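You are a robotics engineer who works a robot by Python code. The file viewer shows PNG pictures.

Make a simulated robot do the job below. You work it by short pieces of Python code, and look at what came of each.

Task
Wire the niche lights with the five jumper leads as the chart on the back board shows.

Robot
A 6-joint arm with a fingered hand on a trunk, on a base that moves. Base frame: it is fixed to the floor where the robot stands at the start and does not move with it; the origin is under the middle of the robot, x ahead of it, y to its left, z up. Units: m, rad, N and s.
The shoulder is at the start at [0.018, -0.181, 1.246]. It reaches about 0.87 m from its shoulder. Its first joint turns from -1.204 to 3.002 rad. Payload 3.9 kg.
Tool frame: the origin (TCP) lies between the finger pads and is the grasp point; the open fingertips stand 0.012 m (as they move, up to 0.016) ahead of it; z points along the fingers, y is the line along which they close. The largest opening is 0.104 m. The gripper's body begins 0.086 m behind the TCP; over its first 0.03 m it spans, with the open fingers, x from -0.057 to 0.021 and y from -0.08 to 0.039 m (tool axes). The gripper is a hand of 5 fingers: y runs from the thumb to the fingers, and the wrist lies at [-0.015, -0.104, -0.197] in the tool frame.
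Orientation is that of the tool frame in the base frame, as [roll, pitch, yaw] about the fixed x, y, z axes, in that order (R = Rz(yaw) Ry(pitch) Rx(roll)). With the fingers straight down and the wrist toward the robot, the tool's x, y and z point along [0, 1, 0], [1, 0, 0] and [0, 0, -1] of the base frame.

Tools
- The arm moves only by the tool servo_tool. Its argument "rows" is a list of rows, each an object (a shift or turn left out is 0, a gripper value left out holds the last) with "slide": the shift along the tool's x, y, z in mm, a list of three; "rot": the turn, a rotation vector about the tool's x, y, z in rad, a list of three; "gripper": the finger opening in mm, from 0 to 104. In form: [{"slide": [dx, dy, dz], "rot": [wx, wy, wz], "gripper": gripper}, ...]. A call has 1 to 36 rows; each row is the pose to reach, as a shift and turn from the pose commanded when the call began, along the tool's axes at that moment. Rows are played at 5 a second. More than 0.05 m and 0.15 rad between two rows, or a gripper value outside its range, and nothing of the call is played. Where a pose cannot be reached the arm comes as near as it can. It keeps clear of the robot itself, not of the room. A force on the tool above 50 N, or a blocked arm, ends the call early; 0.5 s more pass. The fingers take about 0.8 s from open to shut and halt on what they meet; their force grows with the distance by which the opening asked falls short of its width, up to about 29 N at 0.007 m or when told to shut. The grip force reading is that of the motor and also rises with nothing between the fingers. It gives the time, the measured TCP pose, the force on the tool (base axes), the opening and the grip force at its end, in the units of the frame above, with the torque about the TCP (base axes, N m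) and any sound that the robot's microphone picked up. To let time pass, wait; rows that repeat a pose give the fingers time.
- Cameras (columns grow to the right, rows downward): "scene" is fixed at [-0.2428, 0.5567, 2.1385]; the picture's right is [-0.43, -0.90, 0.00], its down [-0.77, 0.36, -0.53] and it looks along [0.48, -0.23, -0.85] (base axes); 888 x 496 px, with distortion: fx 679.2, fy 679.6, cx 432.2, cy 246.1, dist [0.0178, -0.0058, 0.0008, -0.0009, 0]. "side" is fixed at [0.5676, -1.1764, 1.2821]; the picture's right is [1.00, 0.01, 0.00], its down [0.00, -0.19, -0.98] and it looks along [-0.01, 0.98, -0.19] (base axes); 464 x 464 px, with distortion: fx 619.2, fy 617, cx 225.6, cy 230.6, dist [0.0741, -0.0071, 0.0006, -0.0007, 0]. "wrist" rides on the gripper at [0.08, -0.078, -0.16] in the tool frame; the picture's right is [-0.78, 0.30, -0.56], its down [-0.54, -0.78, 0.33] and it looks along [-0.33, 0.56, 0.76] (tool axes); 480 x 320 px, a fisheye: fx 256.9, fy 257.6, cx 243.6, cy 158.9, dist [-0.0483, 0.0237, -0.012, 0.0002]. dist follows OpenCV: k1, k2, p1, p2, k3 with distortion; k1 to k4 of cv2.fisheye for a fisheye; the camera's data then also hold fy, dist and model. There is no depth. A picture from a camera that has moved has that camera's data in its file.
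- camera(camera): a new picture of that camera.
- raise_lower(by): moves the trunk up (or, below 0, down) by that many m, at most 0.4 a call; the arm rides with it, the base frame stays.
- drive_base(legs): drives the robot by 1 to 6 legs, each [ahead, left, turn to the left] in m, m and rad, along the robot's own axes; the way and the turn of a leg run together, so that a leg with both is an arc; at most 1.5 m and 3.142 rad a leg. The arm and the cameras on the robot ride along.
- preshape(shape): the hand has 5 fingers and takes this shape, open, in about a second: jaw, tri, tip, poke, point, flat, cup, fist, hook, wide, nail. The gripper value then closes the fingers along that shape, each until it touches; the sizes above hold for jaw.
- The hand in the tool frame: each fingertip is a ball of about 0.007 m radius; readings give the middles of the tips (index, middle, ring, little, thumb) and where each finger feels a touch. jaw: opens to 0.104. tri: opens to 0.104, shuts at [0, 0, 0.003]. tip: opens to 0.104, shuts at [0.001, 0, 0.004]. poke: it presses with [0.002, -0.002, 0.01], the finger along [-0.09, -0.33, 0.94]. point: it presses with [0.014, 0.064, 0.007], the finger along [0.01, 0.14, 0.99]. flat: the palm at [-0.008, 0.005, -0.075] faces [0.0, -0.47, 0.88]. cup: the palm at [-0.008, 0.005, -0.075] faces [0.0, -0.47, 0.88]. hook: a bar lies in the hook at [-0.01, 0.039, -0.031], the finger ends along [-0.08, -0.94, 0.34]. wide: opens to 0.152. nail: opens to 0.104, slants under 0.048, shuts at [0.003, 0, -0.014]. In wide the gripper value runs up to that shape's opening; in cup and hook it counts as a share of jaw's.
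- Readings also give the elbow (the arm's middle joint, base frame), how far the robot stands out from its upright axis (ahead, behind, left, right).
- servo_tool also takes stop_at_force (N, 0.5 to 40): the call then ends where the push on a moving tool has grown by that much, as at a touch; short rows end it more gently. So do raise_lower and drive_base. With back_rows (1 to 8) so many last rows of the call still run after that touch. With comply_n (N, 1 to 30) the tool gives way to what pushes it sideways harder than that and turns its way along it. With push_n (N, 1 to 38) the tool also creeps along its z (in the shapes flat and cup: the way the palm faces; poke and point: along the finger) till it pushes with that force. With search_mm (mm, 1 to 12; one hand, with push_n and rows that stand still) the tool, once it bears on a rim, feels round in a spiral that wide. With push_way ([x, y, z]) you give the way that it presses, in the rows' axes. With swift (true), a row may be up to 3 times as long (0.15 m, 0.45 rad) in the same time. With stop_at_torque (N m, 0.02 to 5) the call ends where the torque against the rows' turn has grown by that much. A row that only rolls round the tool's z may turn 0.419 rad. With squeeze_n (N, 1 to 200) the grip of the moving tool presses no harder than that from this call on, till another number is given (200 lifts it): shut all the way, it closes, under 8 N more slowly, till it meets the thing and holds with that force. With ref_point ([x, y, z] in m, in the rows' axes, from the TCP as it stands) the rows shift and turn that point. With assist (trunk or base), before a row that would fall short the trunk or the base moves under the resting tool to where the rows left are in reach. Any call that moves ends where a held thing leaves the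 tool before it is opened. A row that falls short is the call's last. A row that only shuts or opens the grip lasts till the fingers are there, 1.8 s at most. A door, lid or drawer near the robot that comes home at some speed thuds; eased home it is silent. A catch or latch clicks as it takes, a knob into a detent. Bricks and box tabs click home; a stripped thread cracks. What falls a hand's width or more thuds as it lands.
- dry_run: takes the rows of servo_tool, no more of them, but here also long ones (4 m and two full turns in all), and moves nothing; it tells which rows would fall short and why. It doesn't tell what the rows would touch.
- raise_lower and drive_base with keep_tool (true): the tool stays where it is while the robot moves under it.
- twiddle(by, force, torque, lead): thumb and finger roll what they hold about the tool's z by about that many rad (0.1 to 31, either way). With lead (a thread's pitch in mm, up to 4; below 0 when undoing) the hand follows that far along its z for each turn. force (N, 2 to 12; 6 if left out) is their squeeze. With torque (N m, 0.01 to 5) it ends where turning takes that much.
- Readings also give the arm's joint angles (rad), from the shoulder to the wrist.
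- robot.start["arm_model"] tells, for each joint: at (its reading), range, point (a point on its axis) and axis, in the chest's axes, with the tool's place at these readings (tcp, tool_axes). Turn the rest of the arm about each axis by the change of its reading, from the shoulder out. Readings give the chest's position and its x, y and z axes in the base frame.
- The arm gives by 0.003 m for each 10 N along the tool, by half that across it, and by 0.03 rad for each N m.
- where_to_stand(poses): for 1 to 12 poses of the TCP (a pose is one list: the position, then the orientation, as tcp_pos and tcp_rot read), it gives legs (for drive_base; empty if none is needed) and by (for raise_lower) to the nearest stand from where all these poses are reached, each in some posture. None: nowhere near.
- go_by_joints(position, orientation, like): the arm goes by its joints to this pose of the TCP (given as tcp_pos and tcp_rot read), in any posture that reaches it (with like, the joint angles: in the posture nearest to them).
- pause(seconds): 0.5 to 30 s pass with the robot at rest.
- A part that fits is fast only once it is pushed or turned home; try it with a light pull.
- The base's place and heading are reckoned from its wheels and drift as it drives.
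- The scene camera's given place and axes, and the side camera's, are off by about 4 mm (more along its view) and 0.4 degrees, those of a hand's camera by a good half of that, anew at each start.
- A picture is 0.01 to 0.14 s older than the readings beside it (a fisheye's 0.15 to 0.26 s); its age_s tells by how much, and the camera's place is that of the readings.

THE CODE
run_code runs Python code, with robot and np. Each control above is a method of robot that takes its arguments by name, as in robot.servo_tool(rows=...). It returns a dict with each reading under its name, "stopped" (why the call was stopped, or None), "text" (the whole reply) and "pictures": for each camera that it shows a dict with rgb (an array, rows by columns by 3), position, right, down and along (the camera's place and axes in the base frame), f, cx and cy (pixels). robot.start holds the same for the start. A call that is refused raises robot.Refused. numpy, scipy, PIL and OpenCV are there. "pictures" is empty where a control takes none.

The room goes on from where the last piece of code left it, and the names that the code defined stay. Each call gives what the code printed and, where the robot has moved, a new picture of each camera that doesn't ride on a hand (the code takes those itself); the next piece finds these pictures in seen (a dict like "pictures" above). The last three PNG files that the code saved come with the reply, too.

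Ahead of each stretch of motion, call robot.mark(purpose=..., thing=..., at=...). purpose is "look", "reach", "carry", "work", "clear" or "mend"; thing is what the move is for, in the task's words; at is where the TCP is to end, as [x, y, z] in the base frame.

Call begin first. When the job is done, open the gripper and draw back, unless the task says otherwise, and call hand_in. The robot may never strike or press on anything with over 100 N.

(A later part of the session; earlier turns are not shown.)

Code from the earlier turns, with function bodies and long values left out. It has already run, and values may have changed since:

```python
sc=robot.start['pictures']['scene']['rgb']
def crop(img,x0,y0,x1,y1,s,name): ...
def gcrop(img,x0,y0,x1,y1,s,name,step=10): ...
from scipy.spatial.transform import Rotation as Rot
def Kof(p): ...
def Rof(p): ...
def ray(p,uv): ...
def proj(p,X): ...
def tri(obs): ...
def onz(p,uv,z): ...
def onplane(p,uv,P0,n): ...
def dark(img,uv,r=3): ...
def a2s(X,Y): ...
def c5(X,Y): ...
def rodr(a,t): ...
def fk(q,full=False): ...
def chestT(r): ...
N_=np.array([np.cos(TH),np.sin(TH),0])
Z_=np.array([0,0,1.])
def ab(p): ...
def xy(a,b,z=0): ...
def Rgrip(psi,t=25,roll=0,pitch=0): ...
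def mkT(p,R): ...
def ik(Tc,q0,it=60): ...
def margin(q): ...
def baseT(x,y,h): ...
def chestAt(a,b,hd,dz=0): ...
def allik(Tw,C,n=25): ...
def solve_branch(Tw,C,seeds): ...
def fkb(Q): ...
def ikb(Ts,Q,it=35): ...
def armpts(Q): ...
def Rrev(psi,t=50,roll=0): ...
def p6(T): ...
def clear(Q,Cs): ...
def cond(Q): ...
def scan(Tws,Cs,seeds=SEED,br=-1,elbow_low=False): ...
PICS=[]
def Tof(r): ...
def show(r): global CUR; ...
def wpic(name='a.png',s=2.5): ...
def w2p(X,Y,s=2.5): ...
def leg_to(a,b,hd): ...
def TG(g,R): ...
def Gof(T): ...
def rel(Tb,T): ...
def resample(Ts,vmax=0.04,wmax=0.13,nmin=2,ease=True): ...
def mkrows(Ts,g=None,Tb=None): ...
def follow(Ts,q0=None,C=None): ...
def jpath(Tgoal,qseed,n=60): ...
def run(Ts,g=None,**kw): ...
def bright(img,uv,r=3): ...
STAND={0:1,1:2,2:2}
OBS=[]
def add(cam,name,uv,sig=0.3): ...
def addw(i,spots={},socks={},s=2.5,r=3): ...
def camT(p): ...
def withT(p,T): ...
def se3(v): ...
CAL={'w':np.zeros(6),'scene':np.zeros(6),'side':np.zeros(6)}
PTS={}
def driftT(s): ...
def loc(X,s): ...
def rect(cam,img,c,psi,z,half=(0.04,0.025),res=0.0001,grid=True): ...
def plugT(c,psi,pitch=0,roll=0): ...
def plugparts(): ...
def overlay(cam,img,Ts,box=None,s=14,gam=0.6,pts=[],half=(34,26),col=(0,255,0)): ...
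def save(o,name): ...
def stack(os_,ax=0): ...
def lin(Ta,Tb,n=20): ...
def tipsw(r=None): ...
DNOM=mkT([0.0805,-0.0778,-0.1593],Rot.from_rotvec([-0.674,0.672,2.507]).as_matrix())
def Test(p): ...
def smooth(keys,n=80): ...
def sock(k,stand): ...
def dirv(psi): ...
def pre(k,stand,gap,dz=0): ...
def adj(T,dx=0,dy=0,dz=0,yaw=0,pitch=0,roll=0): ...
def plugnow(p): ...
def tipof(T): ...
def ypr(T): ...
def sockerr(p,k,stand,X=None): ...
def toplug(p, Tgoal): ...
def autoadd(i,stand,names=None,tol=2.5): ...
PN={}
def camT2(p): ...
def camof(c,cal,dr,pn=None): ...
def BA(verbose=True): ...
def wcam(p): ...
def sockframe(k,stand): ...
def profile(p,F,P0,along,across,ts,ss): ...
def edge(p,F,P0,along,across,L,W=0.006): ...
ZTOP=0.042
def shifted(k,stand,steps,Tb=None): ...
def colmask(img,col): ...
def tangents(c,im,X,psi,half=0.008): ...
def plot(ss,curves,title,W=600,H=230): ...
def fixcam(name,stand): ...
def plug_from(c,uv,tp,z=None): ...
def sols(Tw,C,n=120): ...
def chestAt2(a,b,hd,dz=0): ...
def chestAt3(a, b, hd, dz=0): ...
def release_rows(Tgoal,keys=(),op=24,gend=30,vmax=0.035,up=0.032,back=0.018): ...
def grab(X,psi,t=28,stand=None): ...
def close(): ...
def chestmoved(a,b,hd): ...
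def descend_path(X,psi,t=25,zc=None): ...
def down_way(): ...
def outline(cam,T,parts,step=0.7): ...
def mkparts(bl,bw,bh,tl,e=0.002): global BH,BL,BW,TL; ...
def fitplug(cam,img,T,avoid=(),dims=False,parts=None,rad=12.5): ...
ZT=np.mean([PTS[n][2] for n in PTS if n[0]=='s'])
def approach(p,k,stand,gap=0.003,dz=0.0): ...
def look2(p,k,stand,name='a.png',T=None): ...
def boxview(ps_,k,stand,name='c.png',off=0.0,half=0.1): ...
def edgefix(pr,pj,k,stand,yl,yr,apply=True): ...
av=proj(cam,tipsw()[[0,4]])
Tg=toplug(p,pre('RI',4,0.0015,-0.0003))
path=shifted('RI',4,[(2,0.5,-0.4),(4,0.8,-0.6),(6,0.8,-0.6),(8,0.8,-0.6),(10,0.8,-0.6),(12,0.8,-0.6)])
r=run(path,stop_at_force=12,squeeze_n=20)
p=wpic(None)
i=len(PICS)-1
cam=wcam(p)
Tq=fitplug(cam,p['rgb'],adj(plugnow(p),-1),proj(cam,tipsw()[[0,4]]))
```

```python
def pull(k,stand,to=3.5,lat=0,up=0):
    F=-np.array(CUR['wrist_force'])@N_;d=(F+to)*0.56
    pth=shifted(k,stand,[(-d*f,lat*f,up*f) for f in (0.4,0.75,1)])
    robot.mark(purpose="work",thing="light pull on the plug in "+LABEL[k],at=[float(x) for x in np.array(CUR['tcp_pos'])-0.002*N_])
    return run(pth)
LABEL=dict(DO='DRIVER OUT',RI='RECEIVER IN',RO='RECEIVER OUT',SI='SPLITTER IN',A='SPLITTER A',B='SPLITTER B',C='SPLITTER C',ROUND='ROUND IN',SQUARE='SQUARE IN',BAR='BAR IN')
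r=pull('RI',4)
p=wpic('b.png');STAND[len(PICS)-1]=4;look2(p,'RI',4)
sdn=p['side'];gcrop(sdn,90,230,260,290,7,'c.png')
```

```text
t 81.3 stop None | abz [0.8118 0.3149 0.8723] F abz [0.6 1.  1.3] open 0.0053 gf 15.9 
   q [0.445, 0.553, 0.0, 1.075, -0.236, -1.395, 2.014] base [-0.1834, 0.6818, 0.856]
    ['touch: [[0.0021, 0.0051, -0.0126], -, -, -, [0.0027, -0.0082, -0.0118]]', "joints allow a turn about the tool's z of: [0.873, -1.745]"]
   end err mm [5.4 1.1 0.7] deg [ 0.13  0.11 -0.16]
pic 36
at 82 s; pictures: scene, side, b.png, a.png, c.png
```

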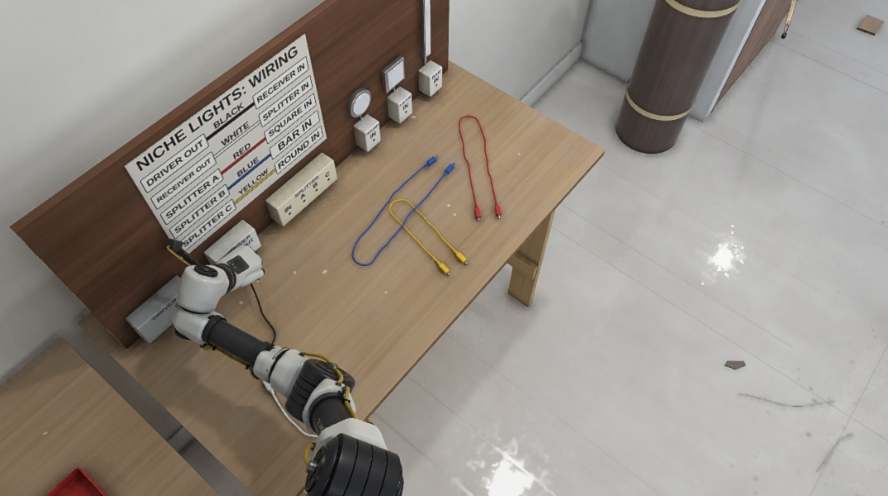

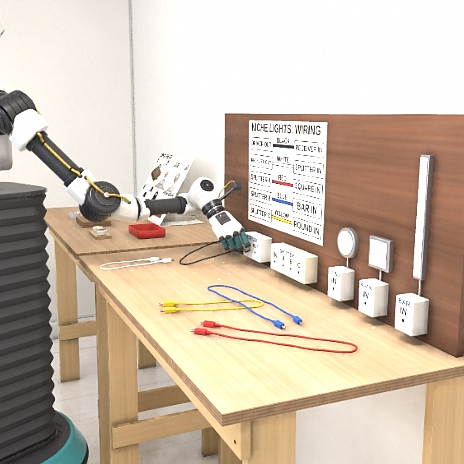

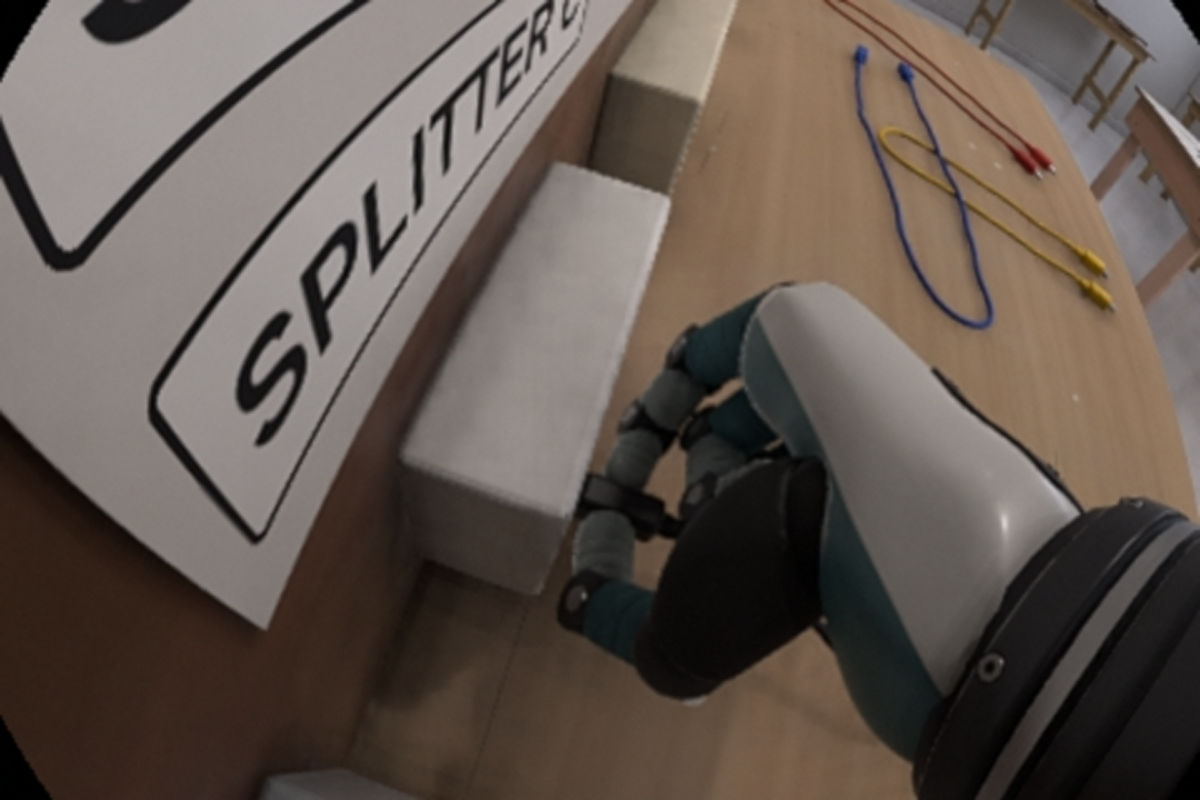

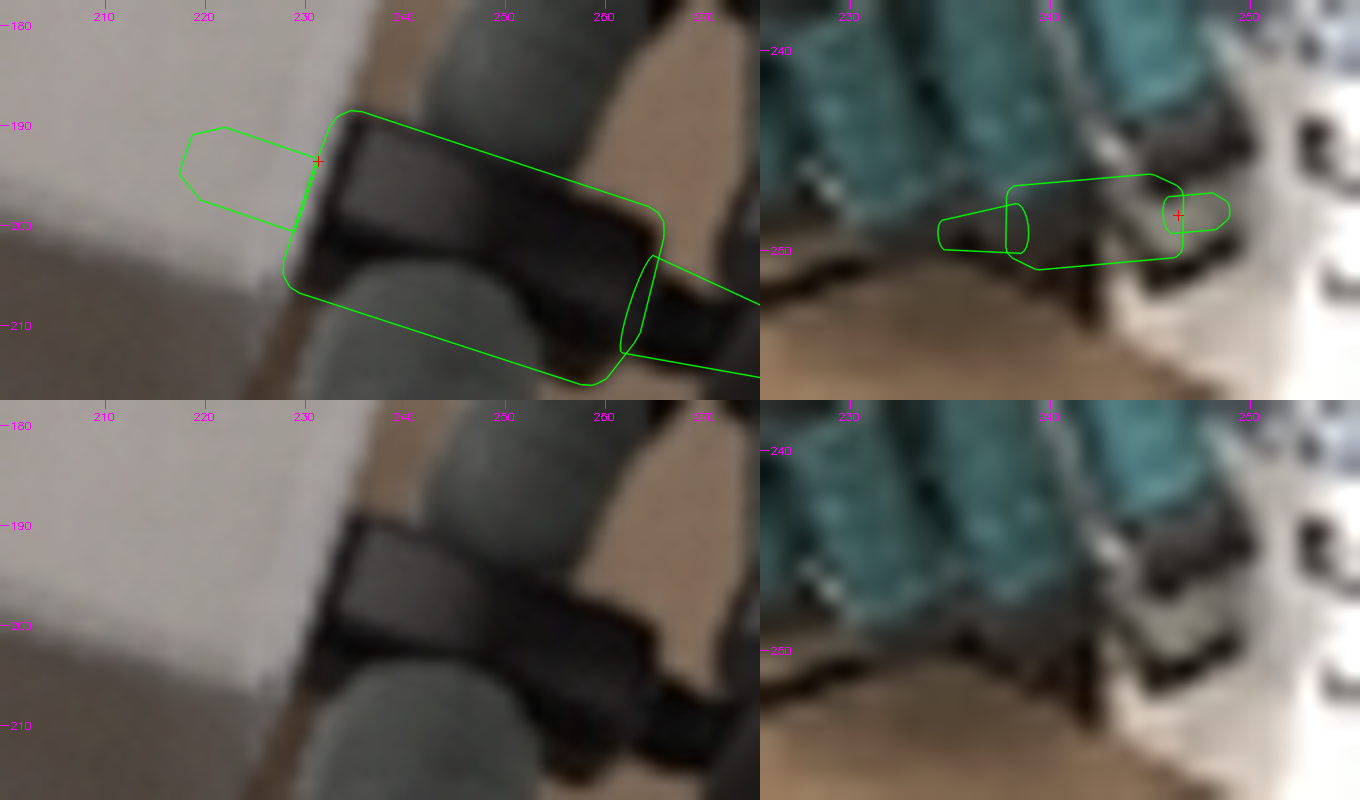

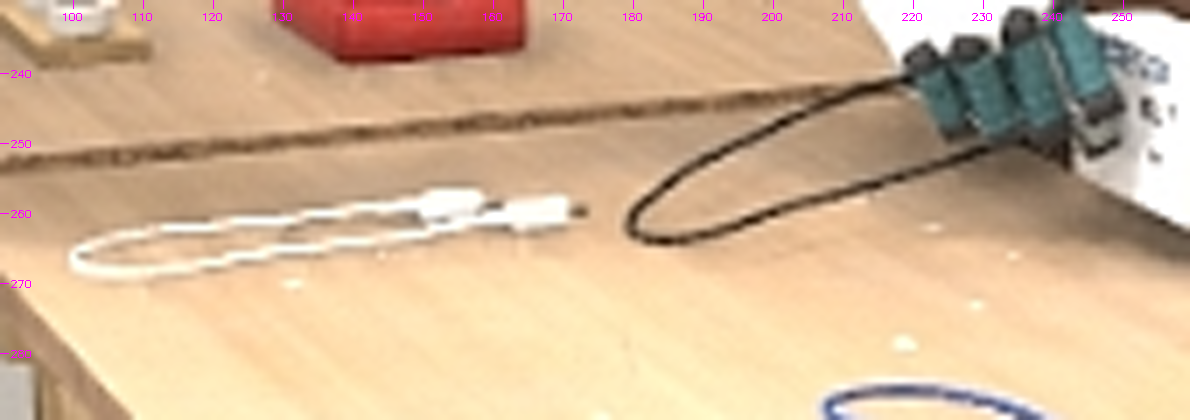

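```python
r=run(shifted('RI',4,[(-1.3,0,0),(-2.5,0,0)]))
def incam(i,stand):
    return withT(PICS[i],np.linalg.inv(driftT(stand))@driftT(STAND[i])@camT(wcam(PICS[i])))
c=incam(31,4);Xw2,pw2=plug_from(c,w2p(718,753),w2p(652,757))
Tw2=fitplug(c,PICS[31]['rgb'],plugT(Xw2,pw2));print(ab(Tw2[:3,3]),ypr(Tw2))
cS=fixcam('scene',4);Xw1,pw1=plug_from(cS,(267.6,384.5),(262.5,376.7));Tw1=fitplug(cS,sc,plugT(Xw1,pw1));print(ab(Tw1[:3,3]),ypr(Tw1))
o1=overlay(c,PICS[31]['rgb'],[Tw2,Tw1],(240,280,350,320),10,gam=.8)
o2=overlay(fixcam('side',4),p['side'],[Tw2,Tw1],(140,250,200,272),18,gam=2)
save(stack([o1,o2]),'a.png')
```

```text
t 82.5 stop None | abz [0.8113 0.3143 0.8731] F abz [ 5.8  0.3 -0.3] open 0.0043 gf 20.7 
   q [0.435, 0.557, 0.0, 1.094, -0.23, -1.405, 2.016] base [-0.1835, 0.6818, 0.856]
    ['touch: [[0.0004, 0.0024, -0.0097], -, -, -, [0.0029, -0.0077, -0.0098]]', "joints allow a turn about the tool's z of: [0.873, -1.745]"]
   end err mm [ 2.1 -0.7  0.8] deg [0.09 0.   0.05]
fit [-0.14 -0.52  0.2 ] -0.3061
[0.6086 0.4212 0.8443] [25.1 -0.   0. ]
fit [-0.64 -0.67  0.38] -0.4433
[0.58   0.4499 0.8443] [11.2 -0.   0. ]
at 82 s; pictures: scene, side, a.png
```

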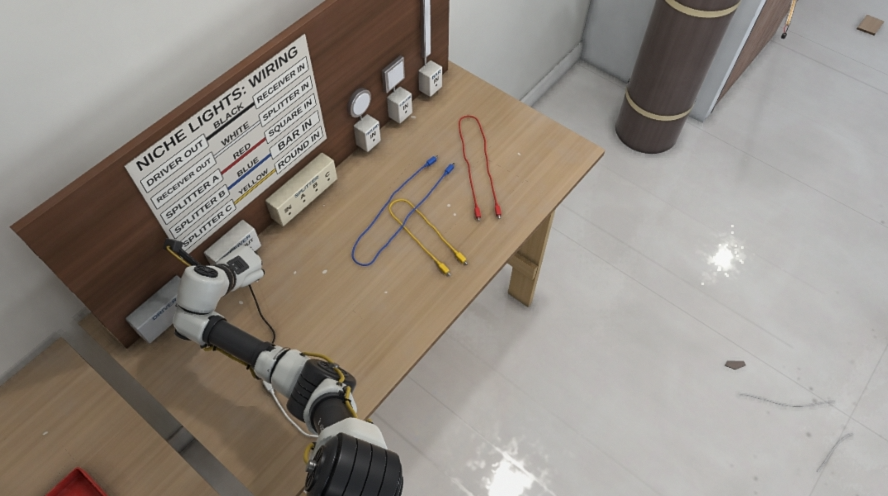

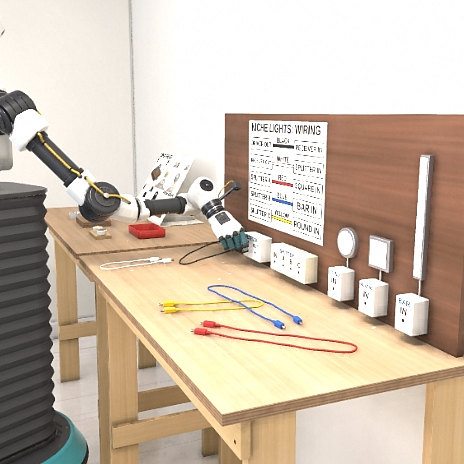

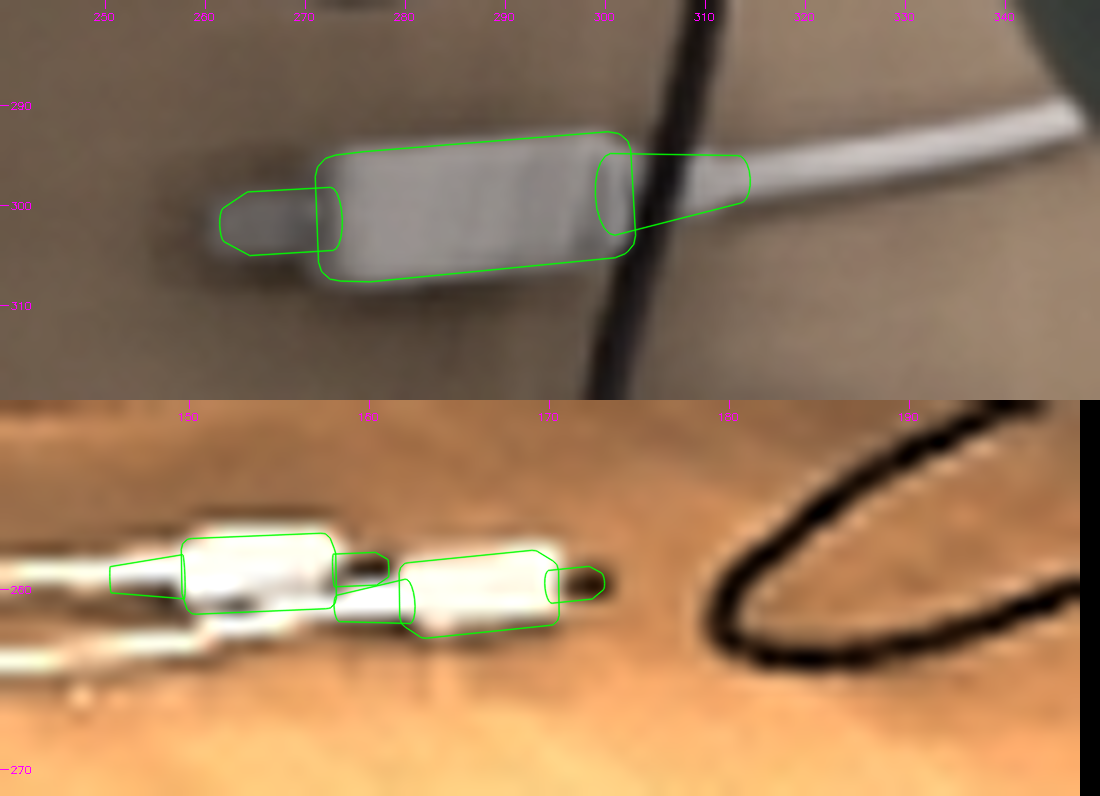

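```python
print(ab(onz(fixcam('side',4),(179,262),ZT+0.002)))
GT=np.array([0.003,-0.0012,-0.014])
Xw=Tw2[:3,3]+0.0005*dirv(25)
Tg=TG([Xw[0],Xw[1],ZT+0.036],Rgrip(21,26))
mid=TG(xy(0.70,0.375,0.922),Rgrip(21,25))
path,rows=release_rows(Tg,[mid],op=24,gend=24,up=0.034,back=0.02);follow(path)
robot.mark(purpose="clear",thing="black plug in RECEIVER IN",at=[float(x) for x in path[4][:3,3]])
r=show(robot.servo_tool(rows=rows[:2],squeeze_n=14))
robot.mark(purpose="reach",thing="white lead's first plug",at=[float(Xw[0]),float(Xw[1]),0.835])
r=show(robot.servo_tool(rows=rows[2:]))
p=wpic('a.png');i=len(PICS)-1;autoadd(i,4);cam=wcam(p)
save(overlay(cam,p['rgb'],[Tw2,Tw1],s=10,pts=tipsw()[[0,4]],half=(50,42),gam=.9),'b.png')
```

```text
[0.6411 0.3992 0.8407]
follow: err 0.0 margin 0.21 cond 0.085 self 0.039 room 0.07 maxstep 0.17 q_end [-0.15  0.34  0.    1.92 -0.44 -1.74  2.19]
t 84.8 stop None | abz [0.8115 0.3139 0.8728] F abz [-0.5  0.1  0. ] open 0.0239 gf 0.0 
   q [0.442, 0.553, 0.0, 1.084, -0.234, -1.4, 2.016] base [-0.1835, 0.6818, 0.856]
    ['mean force: [0.15, 0.41, 0.19]', "joints allow a turn about the tool's z of: [0.873, -1.745]"]
t 87.8 stop None | abz [0.6088 0.4194 0.8622] F abz [ 0.1 -0.3 -0.9] open 0.0234 gf 0.0 
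   q [-0.15, 0.33, 0.0, 1.93, -0.457, -1.754, 2.18] base [-0.1835, 0.6818, 0.856]
    ["joints allow a turn about the tool's z of: [0.349, -1.745]"]
pic 37
37 [('RO', [-1.7, 1.5], 'ok'), ('s1', [-1.1, 1.1], 'ok'), ('s2', [-1.3, 1.3], 'ok'), ('s4', [-1.7, 2.2], 'ok'), ('s6', [-0.5, 0.8], 'ok'), ('s9', [-0.7, 0.0], 'ok')]
at 88 s; pictures: scene, side, a.png, b.png
```

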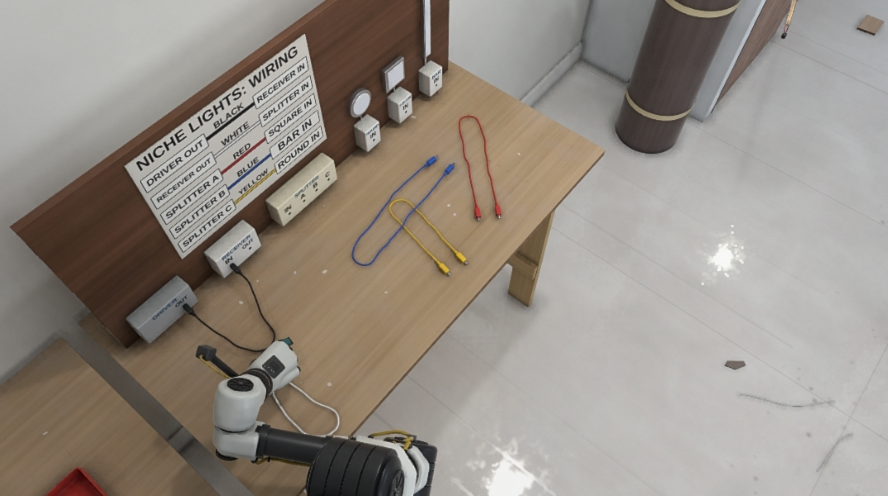

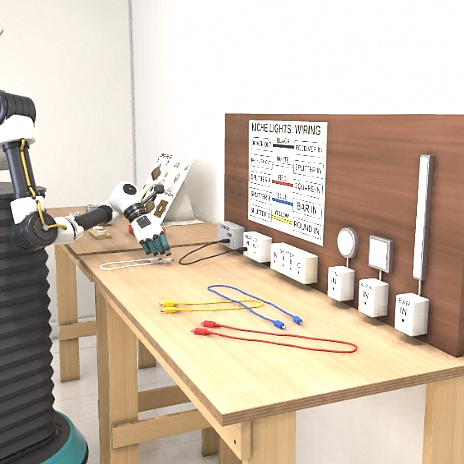

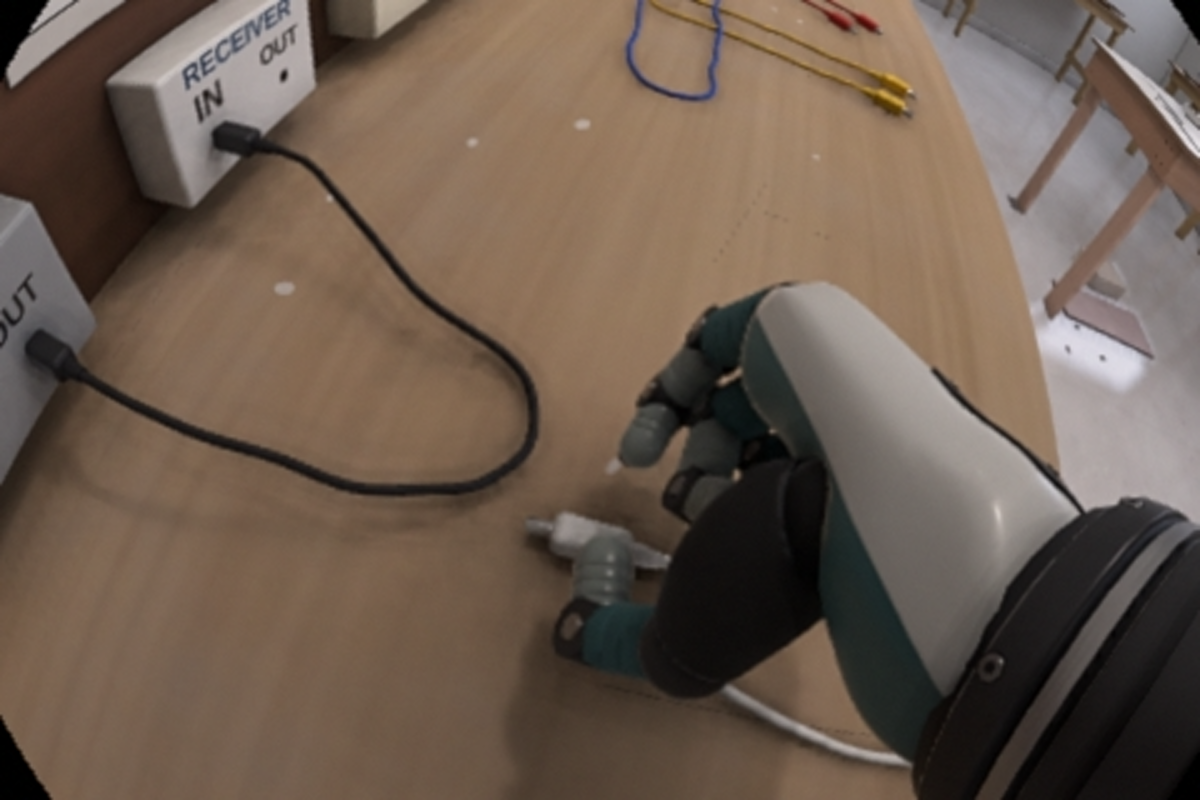

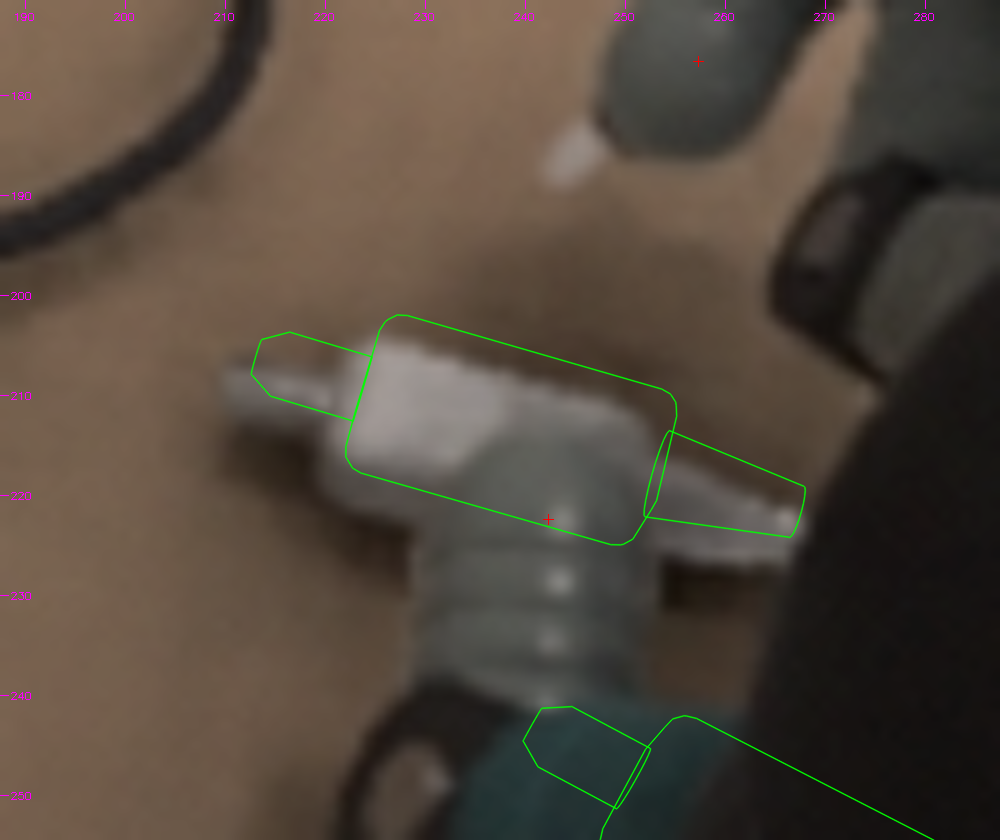

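```python
def toolof(p): return camT(wcam(p))@np.linalg.inv(se3(CAL['w']))@np.linalg.inv(DNOM)
def runrel(Ts,Tb,g=None,**kw):
    rows=mkrows(Ts,g,Tb);r=robot.servo_tool(rows=rows,**kw);show(r);return r
def grab(p,Tp,t=26,dpsi=-3.5,fwd=0.0,op=24):
    Tb=toolof(p);R=Rgrip(ypr(Tp)[0]+dpsi,t);X=Tp[:3,3]+fwd*Tp[:3,0];g=lambda z:TG([X[0],X[1],ZT+0.009+z],R)
    pth=resample(lin(Tb,g(0.013)),vmax=0.012,wmax=0.1,ease=False,nmin=1)+[g(z) for z in (0.007,0.003,0.001,-0.001,-0.003,-0.005)]
    follow(pth);r=runrel(pth,Tb,(op,op),stop_at_force=3);print('tips over table',(tipsw()[[0,4],2]-ZT).round(4));return r
def shut():
    r=robot.servo_tool(rows=[{'gripper':0}]*4,squeeze_n=6,push_n=3,push_way=down_way());show(r)
    print(r['fingertips'][0],r['fingertips'][4],'tips over table',(tipsw()[[0,4],2]-ZT).round(4));return r
OBS[:]=[o for o in OBS if o[0] not in (33,20,21,23,28)]
J=BA(False);ZT=np.mean([PTS[n][2] for n in PTS if n[0]=='s']);ZA=ZT+0.0056
cam=wcam(p);T0_=plugT(onz(cam,(235.8,216.5),ZA),25)
Tw2=fitplug(cam,p['rgb'],T0_,[np.array([242,226])],rad=12);print(ab(Tw2[:3,3]),ypr(Tw2))
save(overlay(cam,p['rgb'],[Tw2],s=10,half=(40,30),gam=.9),'a.png')
r=grab(p,Tw2,fwd=0.0005)
p=wpic(None);i=len(PICS)-1;autoadd(i,4);cam=wcam(p)
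save(overlay(cam,p['rgb'],[Tw2],s=10,pts=tipsw()[[0,4]],half=(50,50),gam=.9),'b.png')
```

```text
table z 0.8382 socket z 0.8832
fit [-0.15 -0.33  0.5 ] -0.2691
[0.6098 0.4223 0.8438] [26. -0.  0.]
follow: err 0.0 margin 0.3 cond 0.098 self 0.034 room 0.058 maxstep 0.04 q_end [-0.16  0.31  0.    1.82 -0.46 -1.63  2.22]
t 89.8 stop stopped in row 6: the force on the tool changed by as much as was asked; the commanded pose now lies on the row's line, as far along as the tool got | abz [0.6158 0.4199 0.835 ] F abz [-0.9 -0.2  0.3] open 0.0234 gf 0.0 
   q [-0.15, 0.309, 0.0, 1.852, -0.468, -1.66, 2.197] base [-0.1835, 0.6818, 0.856]
    ['touch: [-, [-0.0106, 0.0069, -0.0226], -, -, -]', "joints allow a turn about the tool's z of: [0.698, -2.443]", "stopped in row 6: the force on the tool changed by as much as was asked; the commanded pose now lies on the row's line, as far along as the tool got"]
tips over table [0.009  0.0107]
pic 38
38 [('RO', [0.2, 0.3], 'ok'), ('s1', [0.3, 0.2], 'ok'), ('s2', [0.3, 0.2], 'ok'), ('s4', [0.4, 0.4], 'ok'), ('s6', [0.3, 0.2], 'ok')]
at 90 s; pictures: scene, side, a.png, b.png
```

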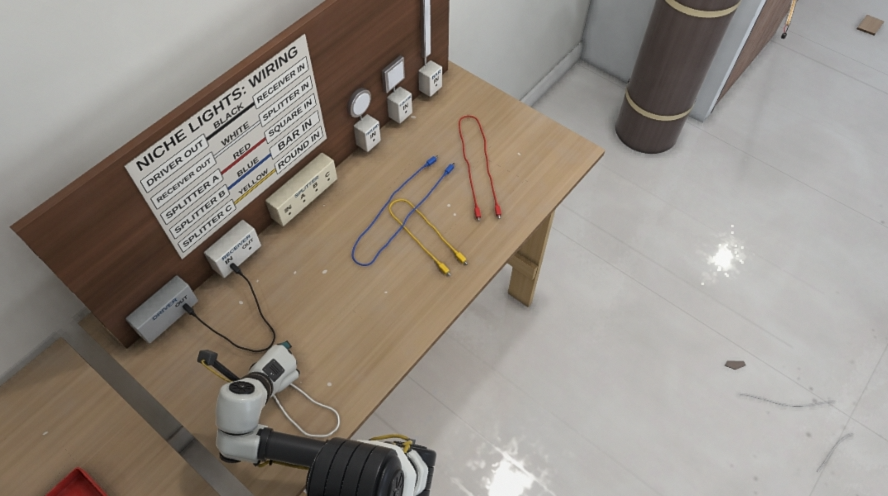

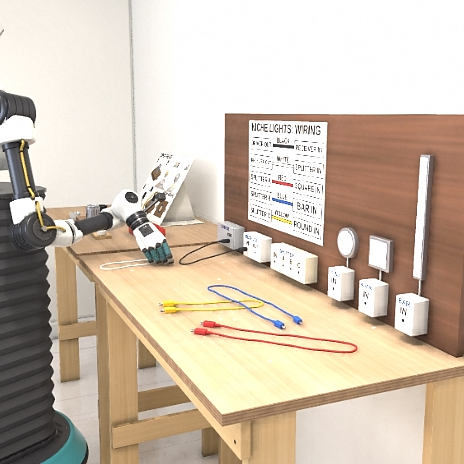

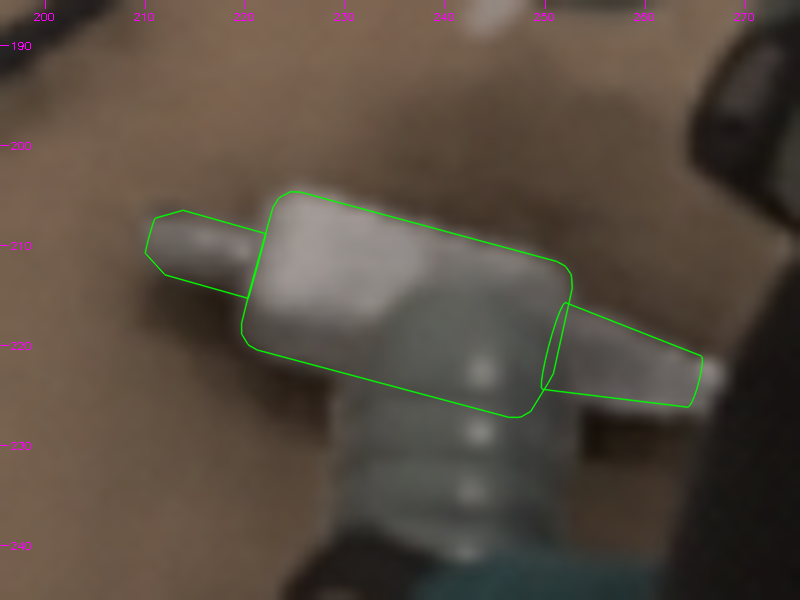

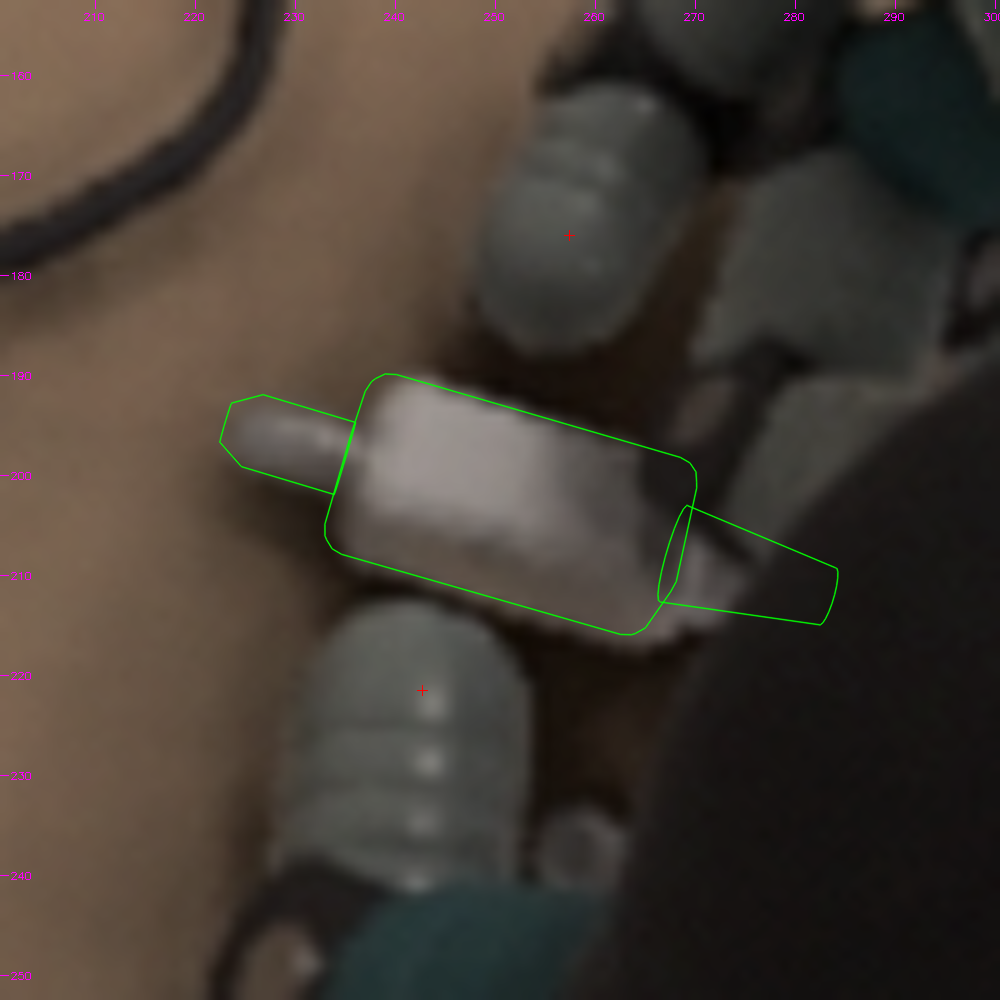

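```python
Tn=Tof(CUR);T1=Tn.copy();T1[:3,3]+=-0.0027*dirv(24)-0.0003*Z_
r=run([T1]);r=shut()
p=wpic(None);i=len(PICS)-1;autoadd(i,4);cam=wcam(p)
Tq=fitplug(cam,p['rgb'],plugT(onz(cam,(248.5,201.5),ZT+0.0062),26),proj(cam,tipsw()[[0,4]]));print(ab(Tq[:3,3]),ypr(Tq))
save(overlay(cam,p['rgb'],[Tq],s=10,pts=tipsw()[[0,4]],half=(50,50),gam=.9),'b.png')
```

```text
t 90.6 stop None | abz [0.6122 0.4236 0.836 ] F abz [-1.3 -0.   0.7] open 0.0236 gf 0.0 
   q [-0.159, 0.304, 0.0, 1.862, -0.473, -1.66, 2.199] base [-0.1835, 0.6818, 0.856]
    ["joints allow a turn about the tool's z of: [0.698, -2.443]"]
   end err mm [-0.9  3.6  1.3] deg [ 0. -0. -0.]
t 93.0 stop None | abz [0.6125 0.4238 0.8333] F abz [-0.2  0.7  2.6] open 0.007 gf 5.7 
   q [-0.159, 0.304, 0.0, 1.857, -0.475, -1.655, 2.201] base [-0.1835, 0.6818, 0.856]
    ['mean force: [-0.35, 0.69, 2.9]', 'touch: [[0.0019, 0.003, -0.0113], -, -, -, [0.0023, -0.0078, -0.0126]]', "joints allow a turn about the tool's z of: [0.698, -2.443]"]
[0.0033, 0.0094, -0.0131] [0.0034, -0.0132, -0.0148] tips over table [0.0082 0.0099]
pic 39
39 [('s1', [0.4, 0.7], 'ok'), ('s2', [0.3, 0.9], 'ok'), ('s4', [0.3, 1.3], 'ok'), ('s6', [0.4, 0.9], 'ok')]
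fit [-1.85  1.28  0.06] -0.2399
[0.607  0.4258 0.8444] [26.1 -0.   0. ]
at 93 s; pictures: scene, side, b.png
```

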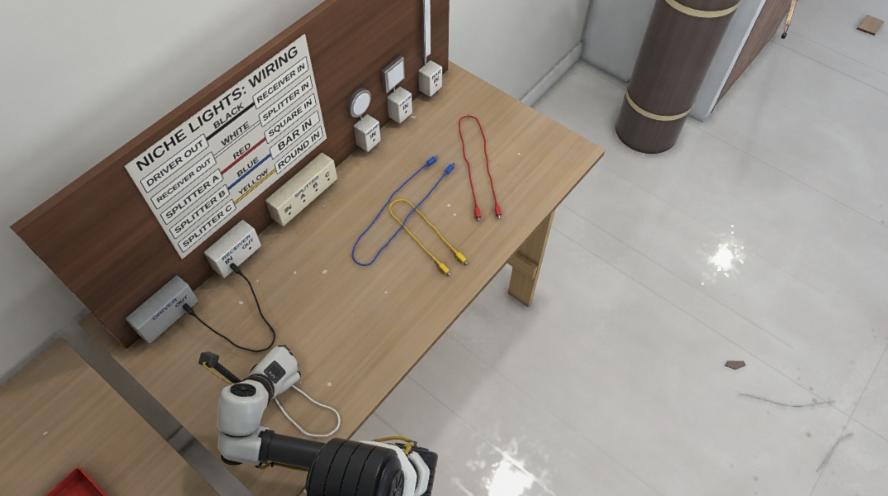

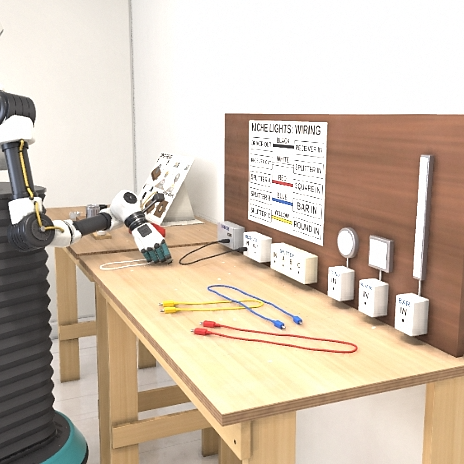

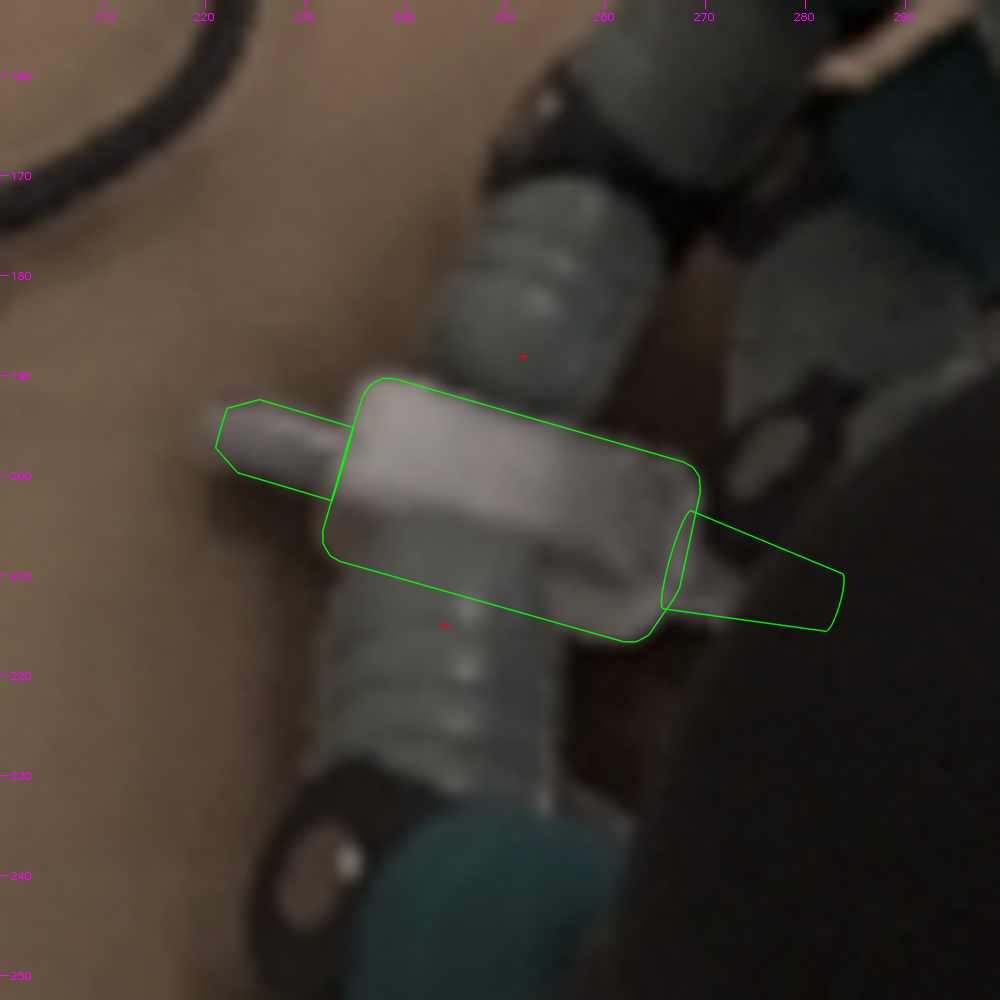

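```python
Tn=Tof(CUR);G0=Gof(Tn);R1=Rgrip(22.5,24)
pth=[Tn,TG(G0+0.003*Z_,Tn[:3,:3]),TG(G0+0.0045*Z_-0.0015*dirv(25),R1),TG(G0+0.004*Z_-0.0032*dirv(25),R1),TG(G0+0.001*Z_-0.0032*dirv(25),R1)]
rows=mkrows(pth)
for r_ in rows: r_['gripper']=19.
robot.mark(purpose="mend",thing="white lead's first plug, pinched too far forward",at=[float(x) for x in pth[-1][:3,3]])
r=show(robot.servo_tool(rows=rows));r=shut()
p=wpic(None);i=len(PICS)-1;autoadd(i,4);cam=wcam(p)
Tq=fitplug(cam,p['rgb'],plugT(onz(cam,(247,201.8),ZT+0.0062),26),proj(cam,tipsw()[[0,4]]));print(ab(Tq[:3,3]),ypr(Tq),proj(cam,Tq[:3,3]))
save(overlay(cam,p['rgb'],[Tq],s=10,pts=tipsw()[[0,4]],half=(50,50),gam=.9),'b.png')
```

```text
t 95.2 stop None | abz [0.6089 0.422  0.8345] F abz [0.1 0.2 0. ] open 0.0194 gf 0.0 
   q [-0.15, 0.304, 0.0, 1.859, -0.463, -1.689, 2.171] base [-0.1835, 0.6818, 0.856]
    ["joints allow a turn about the tool's z of: [0.524, -2.269]"]
t 96.9 stop None | abz [0.6091 0.421  0.8338] F abz [-0.7 -0.6  3.1] open 0.008 gf 5.6 
   q [-0.152, 0.305, 0.0, 1.857, -0.461, -1.686, 2.175] base [-0.1835, 0.6818, 0.856]
    ['mean force: [-0.06, -0.24, 2.6]', 'touch: [[0.0019, 0.0058, -0.0109], -, -, -, [0.0024, -0.0078, -0.0141]]', "joints allow a turn about the tool's z of: [0.524, -2.269]"]
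[0.0041, 0.0096, -0.0134] [0.0037, -0.0127, -0.0143] tips over table [0.0095 0.0101]
pic 40
40 [('s1', [-0.4, 0.7], 'ok'), ('s2', [-0.4, 0.7], 'ok'), ('s4', [-0.3, 1.1], 'ok'), ('s6', [-0.3, 0.6], 'ok')]
fit [-0.95  0.02 -0.79] -0.2528
[0.6064 0.4239 0.8444] [24.4 -0.   0. ] [248.2678 202.2107]
at 97 s; pictures: scene, side, b.png
```

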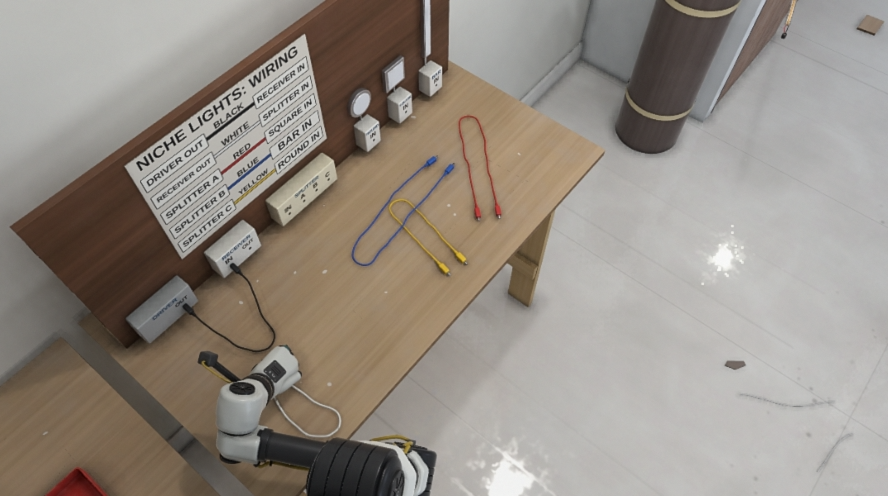

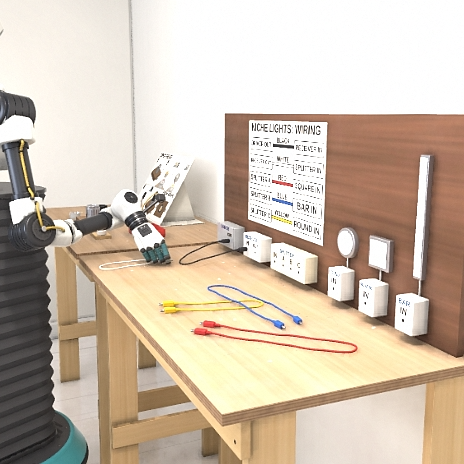

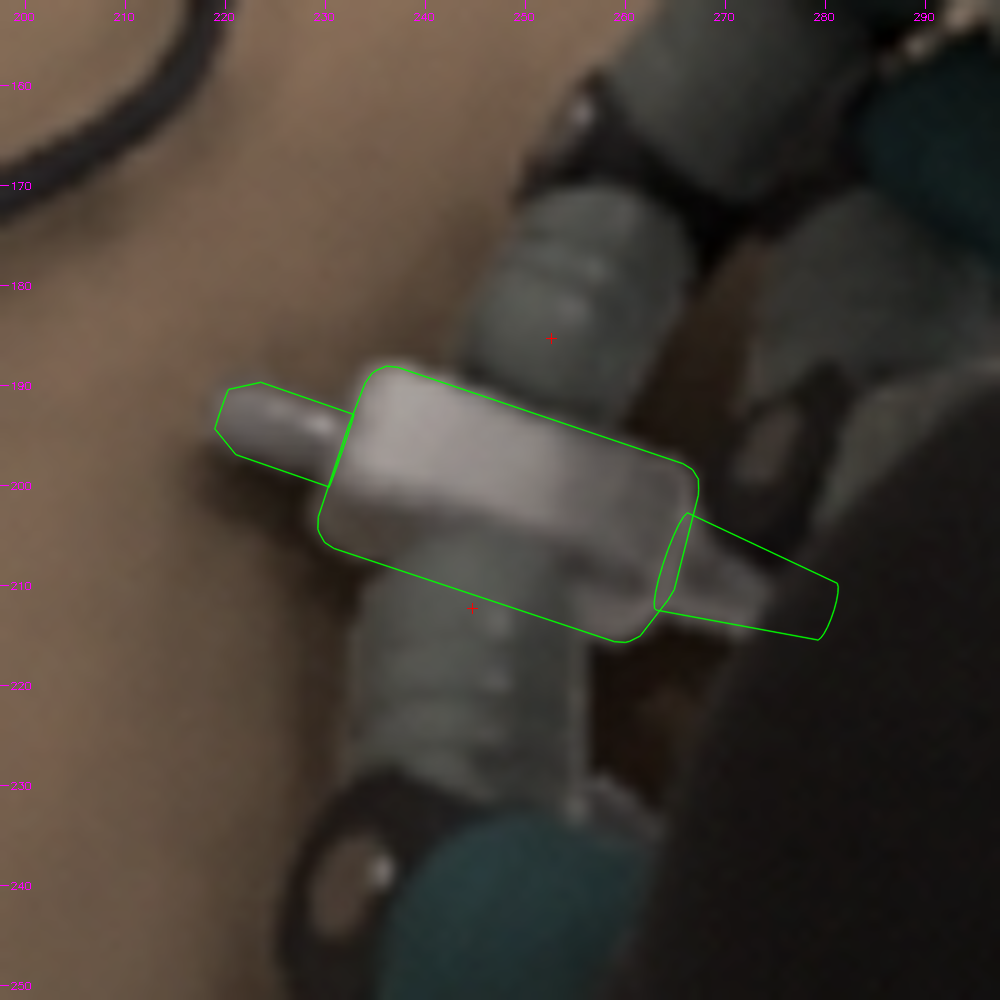

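```python
OBS[:]=[o for o in OBS if o[0] not in (38,39,27)]
J=BA(False);ZT=np.mean([PTS[n][2] for n in PTS if n[0]=='s']);ZA=ZT+0.0056
cam=wcam(p);Tq=fitplug(cam,p['rgb'],plugT(onz(cam,(248.3,202.2),ZT+0.0062),24.4),proj(cam,tipsw()[[0,4]]))
HC=np.linalg.inv(camT(cam))@Tq
def toolfor(p,Tplug): return Tplug@np.linalg.inv(plugnow(p))@toolof(p)
def carry(p,k,stand,mids,gap=0.045,vmax=0.035,dz=0.0,name=''):
    Tb=toolof(p);Tg=toolfor(p,pre(k,stand,gap,dz));k1=Tb.copy();k1[2,3]+=0.022
    k0=Tb.copy();k0[2,3]+=0.008
    path=[k0]+resample(smooth([k0,k1]+[toolfor(p,m) for m in mids]+[Tg]),vmax=vmax);follow(path)
    robot.mark(purpose="carry",thing=name+" to "+LABEL[k],at=[float(x) for x in toolfor(p,pre(k,stand,0))[:3,3]])
    return runrel(path,Tb,squeeze_n=14)
r=carry(p,'SI',4,[plugT(xy(0.612,0.385,0.885),24),plugT(xy(0.66,0.24,0.892),24)],name="white lead's first plug")
p=wpic('a.png');i=len(PICS)-1;autoadd(i,4,tol=3.5);cam=wcam(p)
Tq=fitplug(cam,p['rgb'],plugnow(p),proj(cam,tipsw()[[0,4]]))
save(overlay(cam,p['rgb'],[Tq],(140,150,280,230),8,gam=.9,pts=[sock('SI',4)[0]]),'b.png')
```

```text
table z 0.838 socket z 0.883
fit [-0.01 -0.02  0.1 ] -0.2504
follow: err 0.0 margin 0.23 cond 0.022 self 0.036 room 0.065 maxstep 0.19 q_end [ 0.14  0.91  0.    1.04  0.17 -1.12  2.03]
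t 100.7 stop None | abz [0.7555 0.1425 0.8714] F abz [ 0.2  0.2 -0.1] open 0.0063 gf 6.6 
   q [0.099, 0.925, 0.0, 1.098, 0.178, -1.155, 2.061] base [-0.1835, 0.6818, 0.856]
    ['touch: [[0.002, 0.0045, -0.0111], -, -, -, [0.0019, -0.0072, -0.0125]]', "joints allow a turn about the tool's z of: [0.698, -1.047]"]
pic 41
41 [('s1', [0.1, 2.0], 'ok'), ('s8', [0.2, 0.0], 'ok'), ('s9', [0.2, 0.0], 'ok')]
fit [0.72 0.21 1.06] -0.1745
at 101 s; pictures: scene, side, a.png, b.png
```

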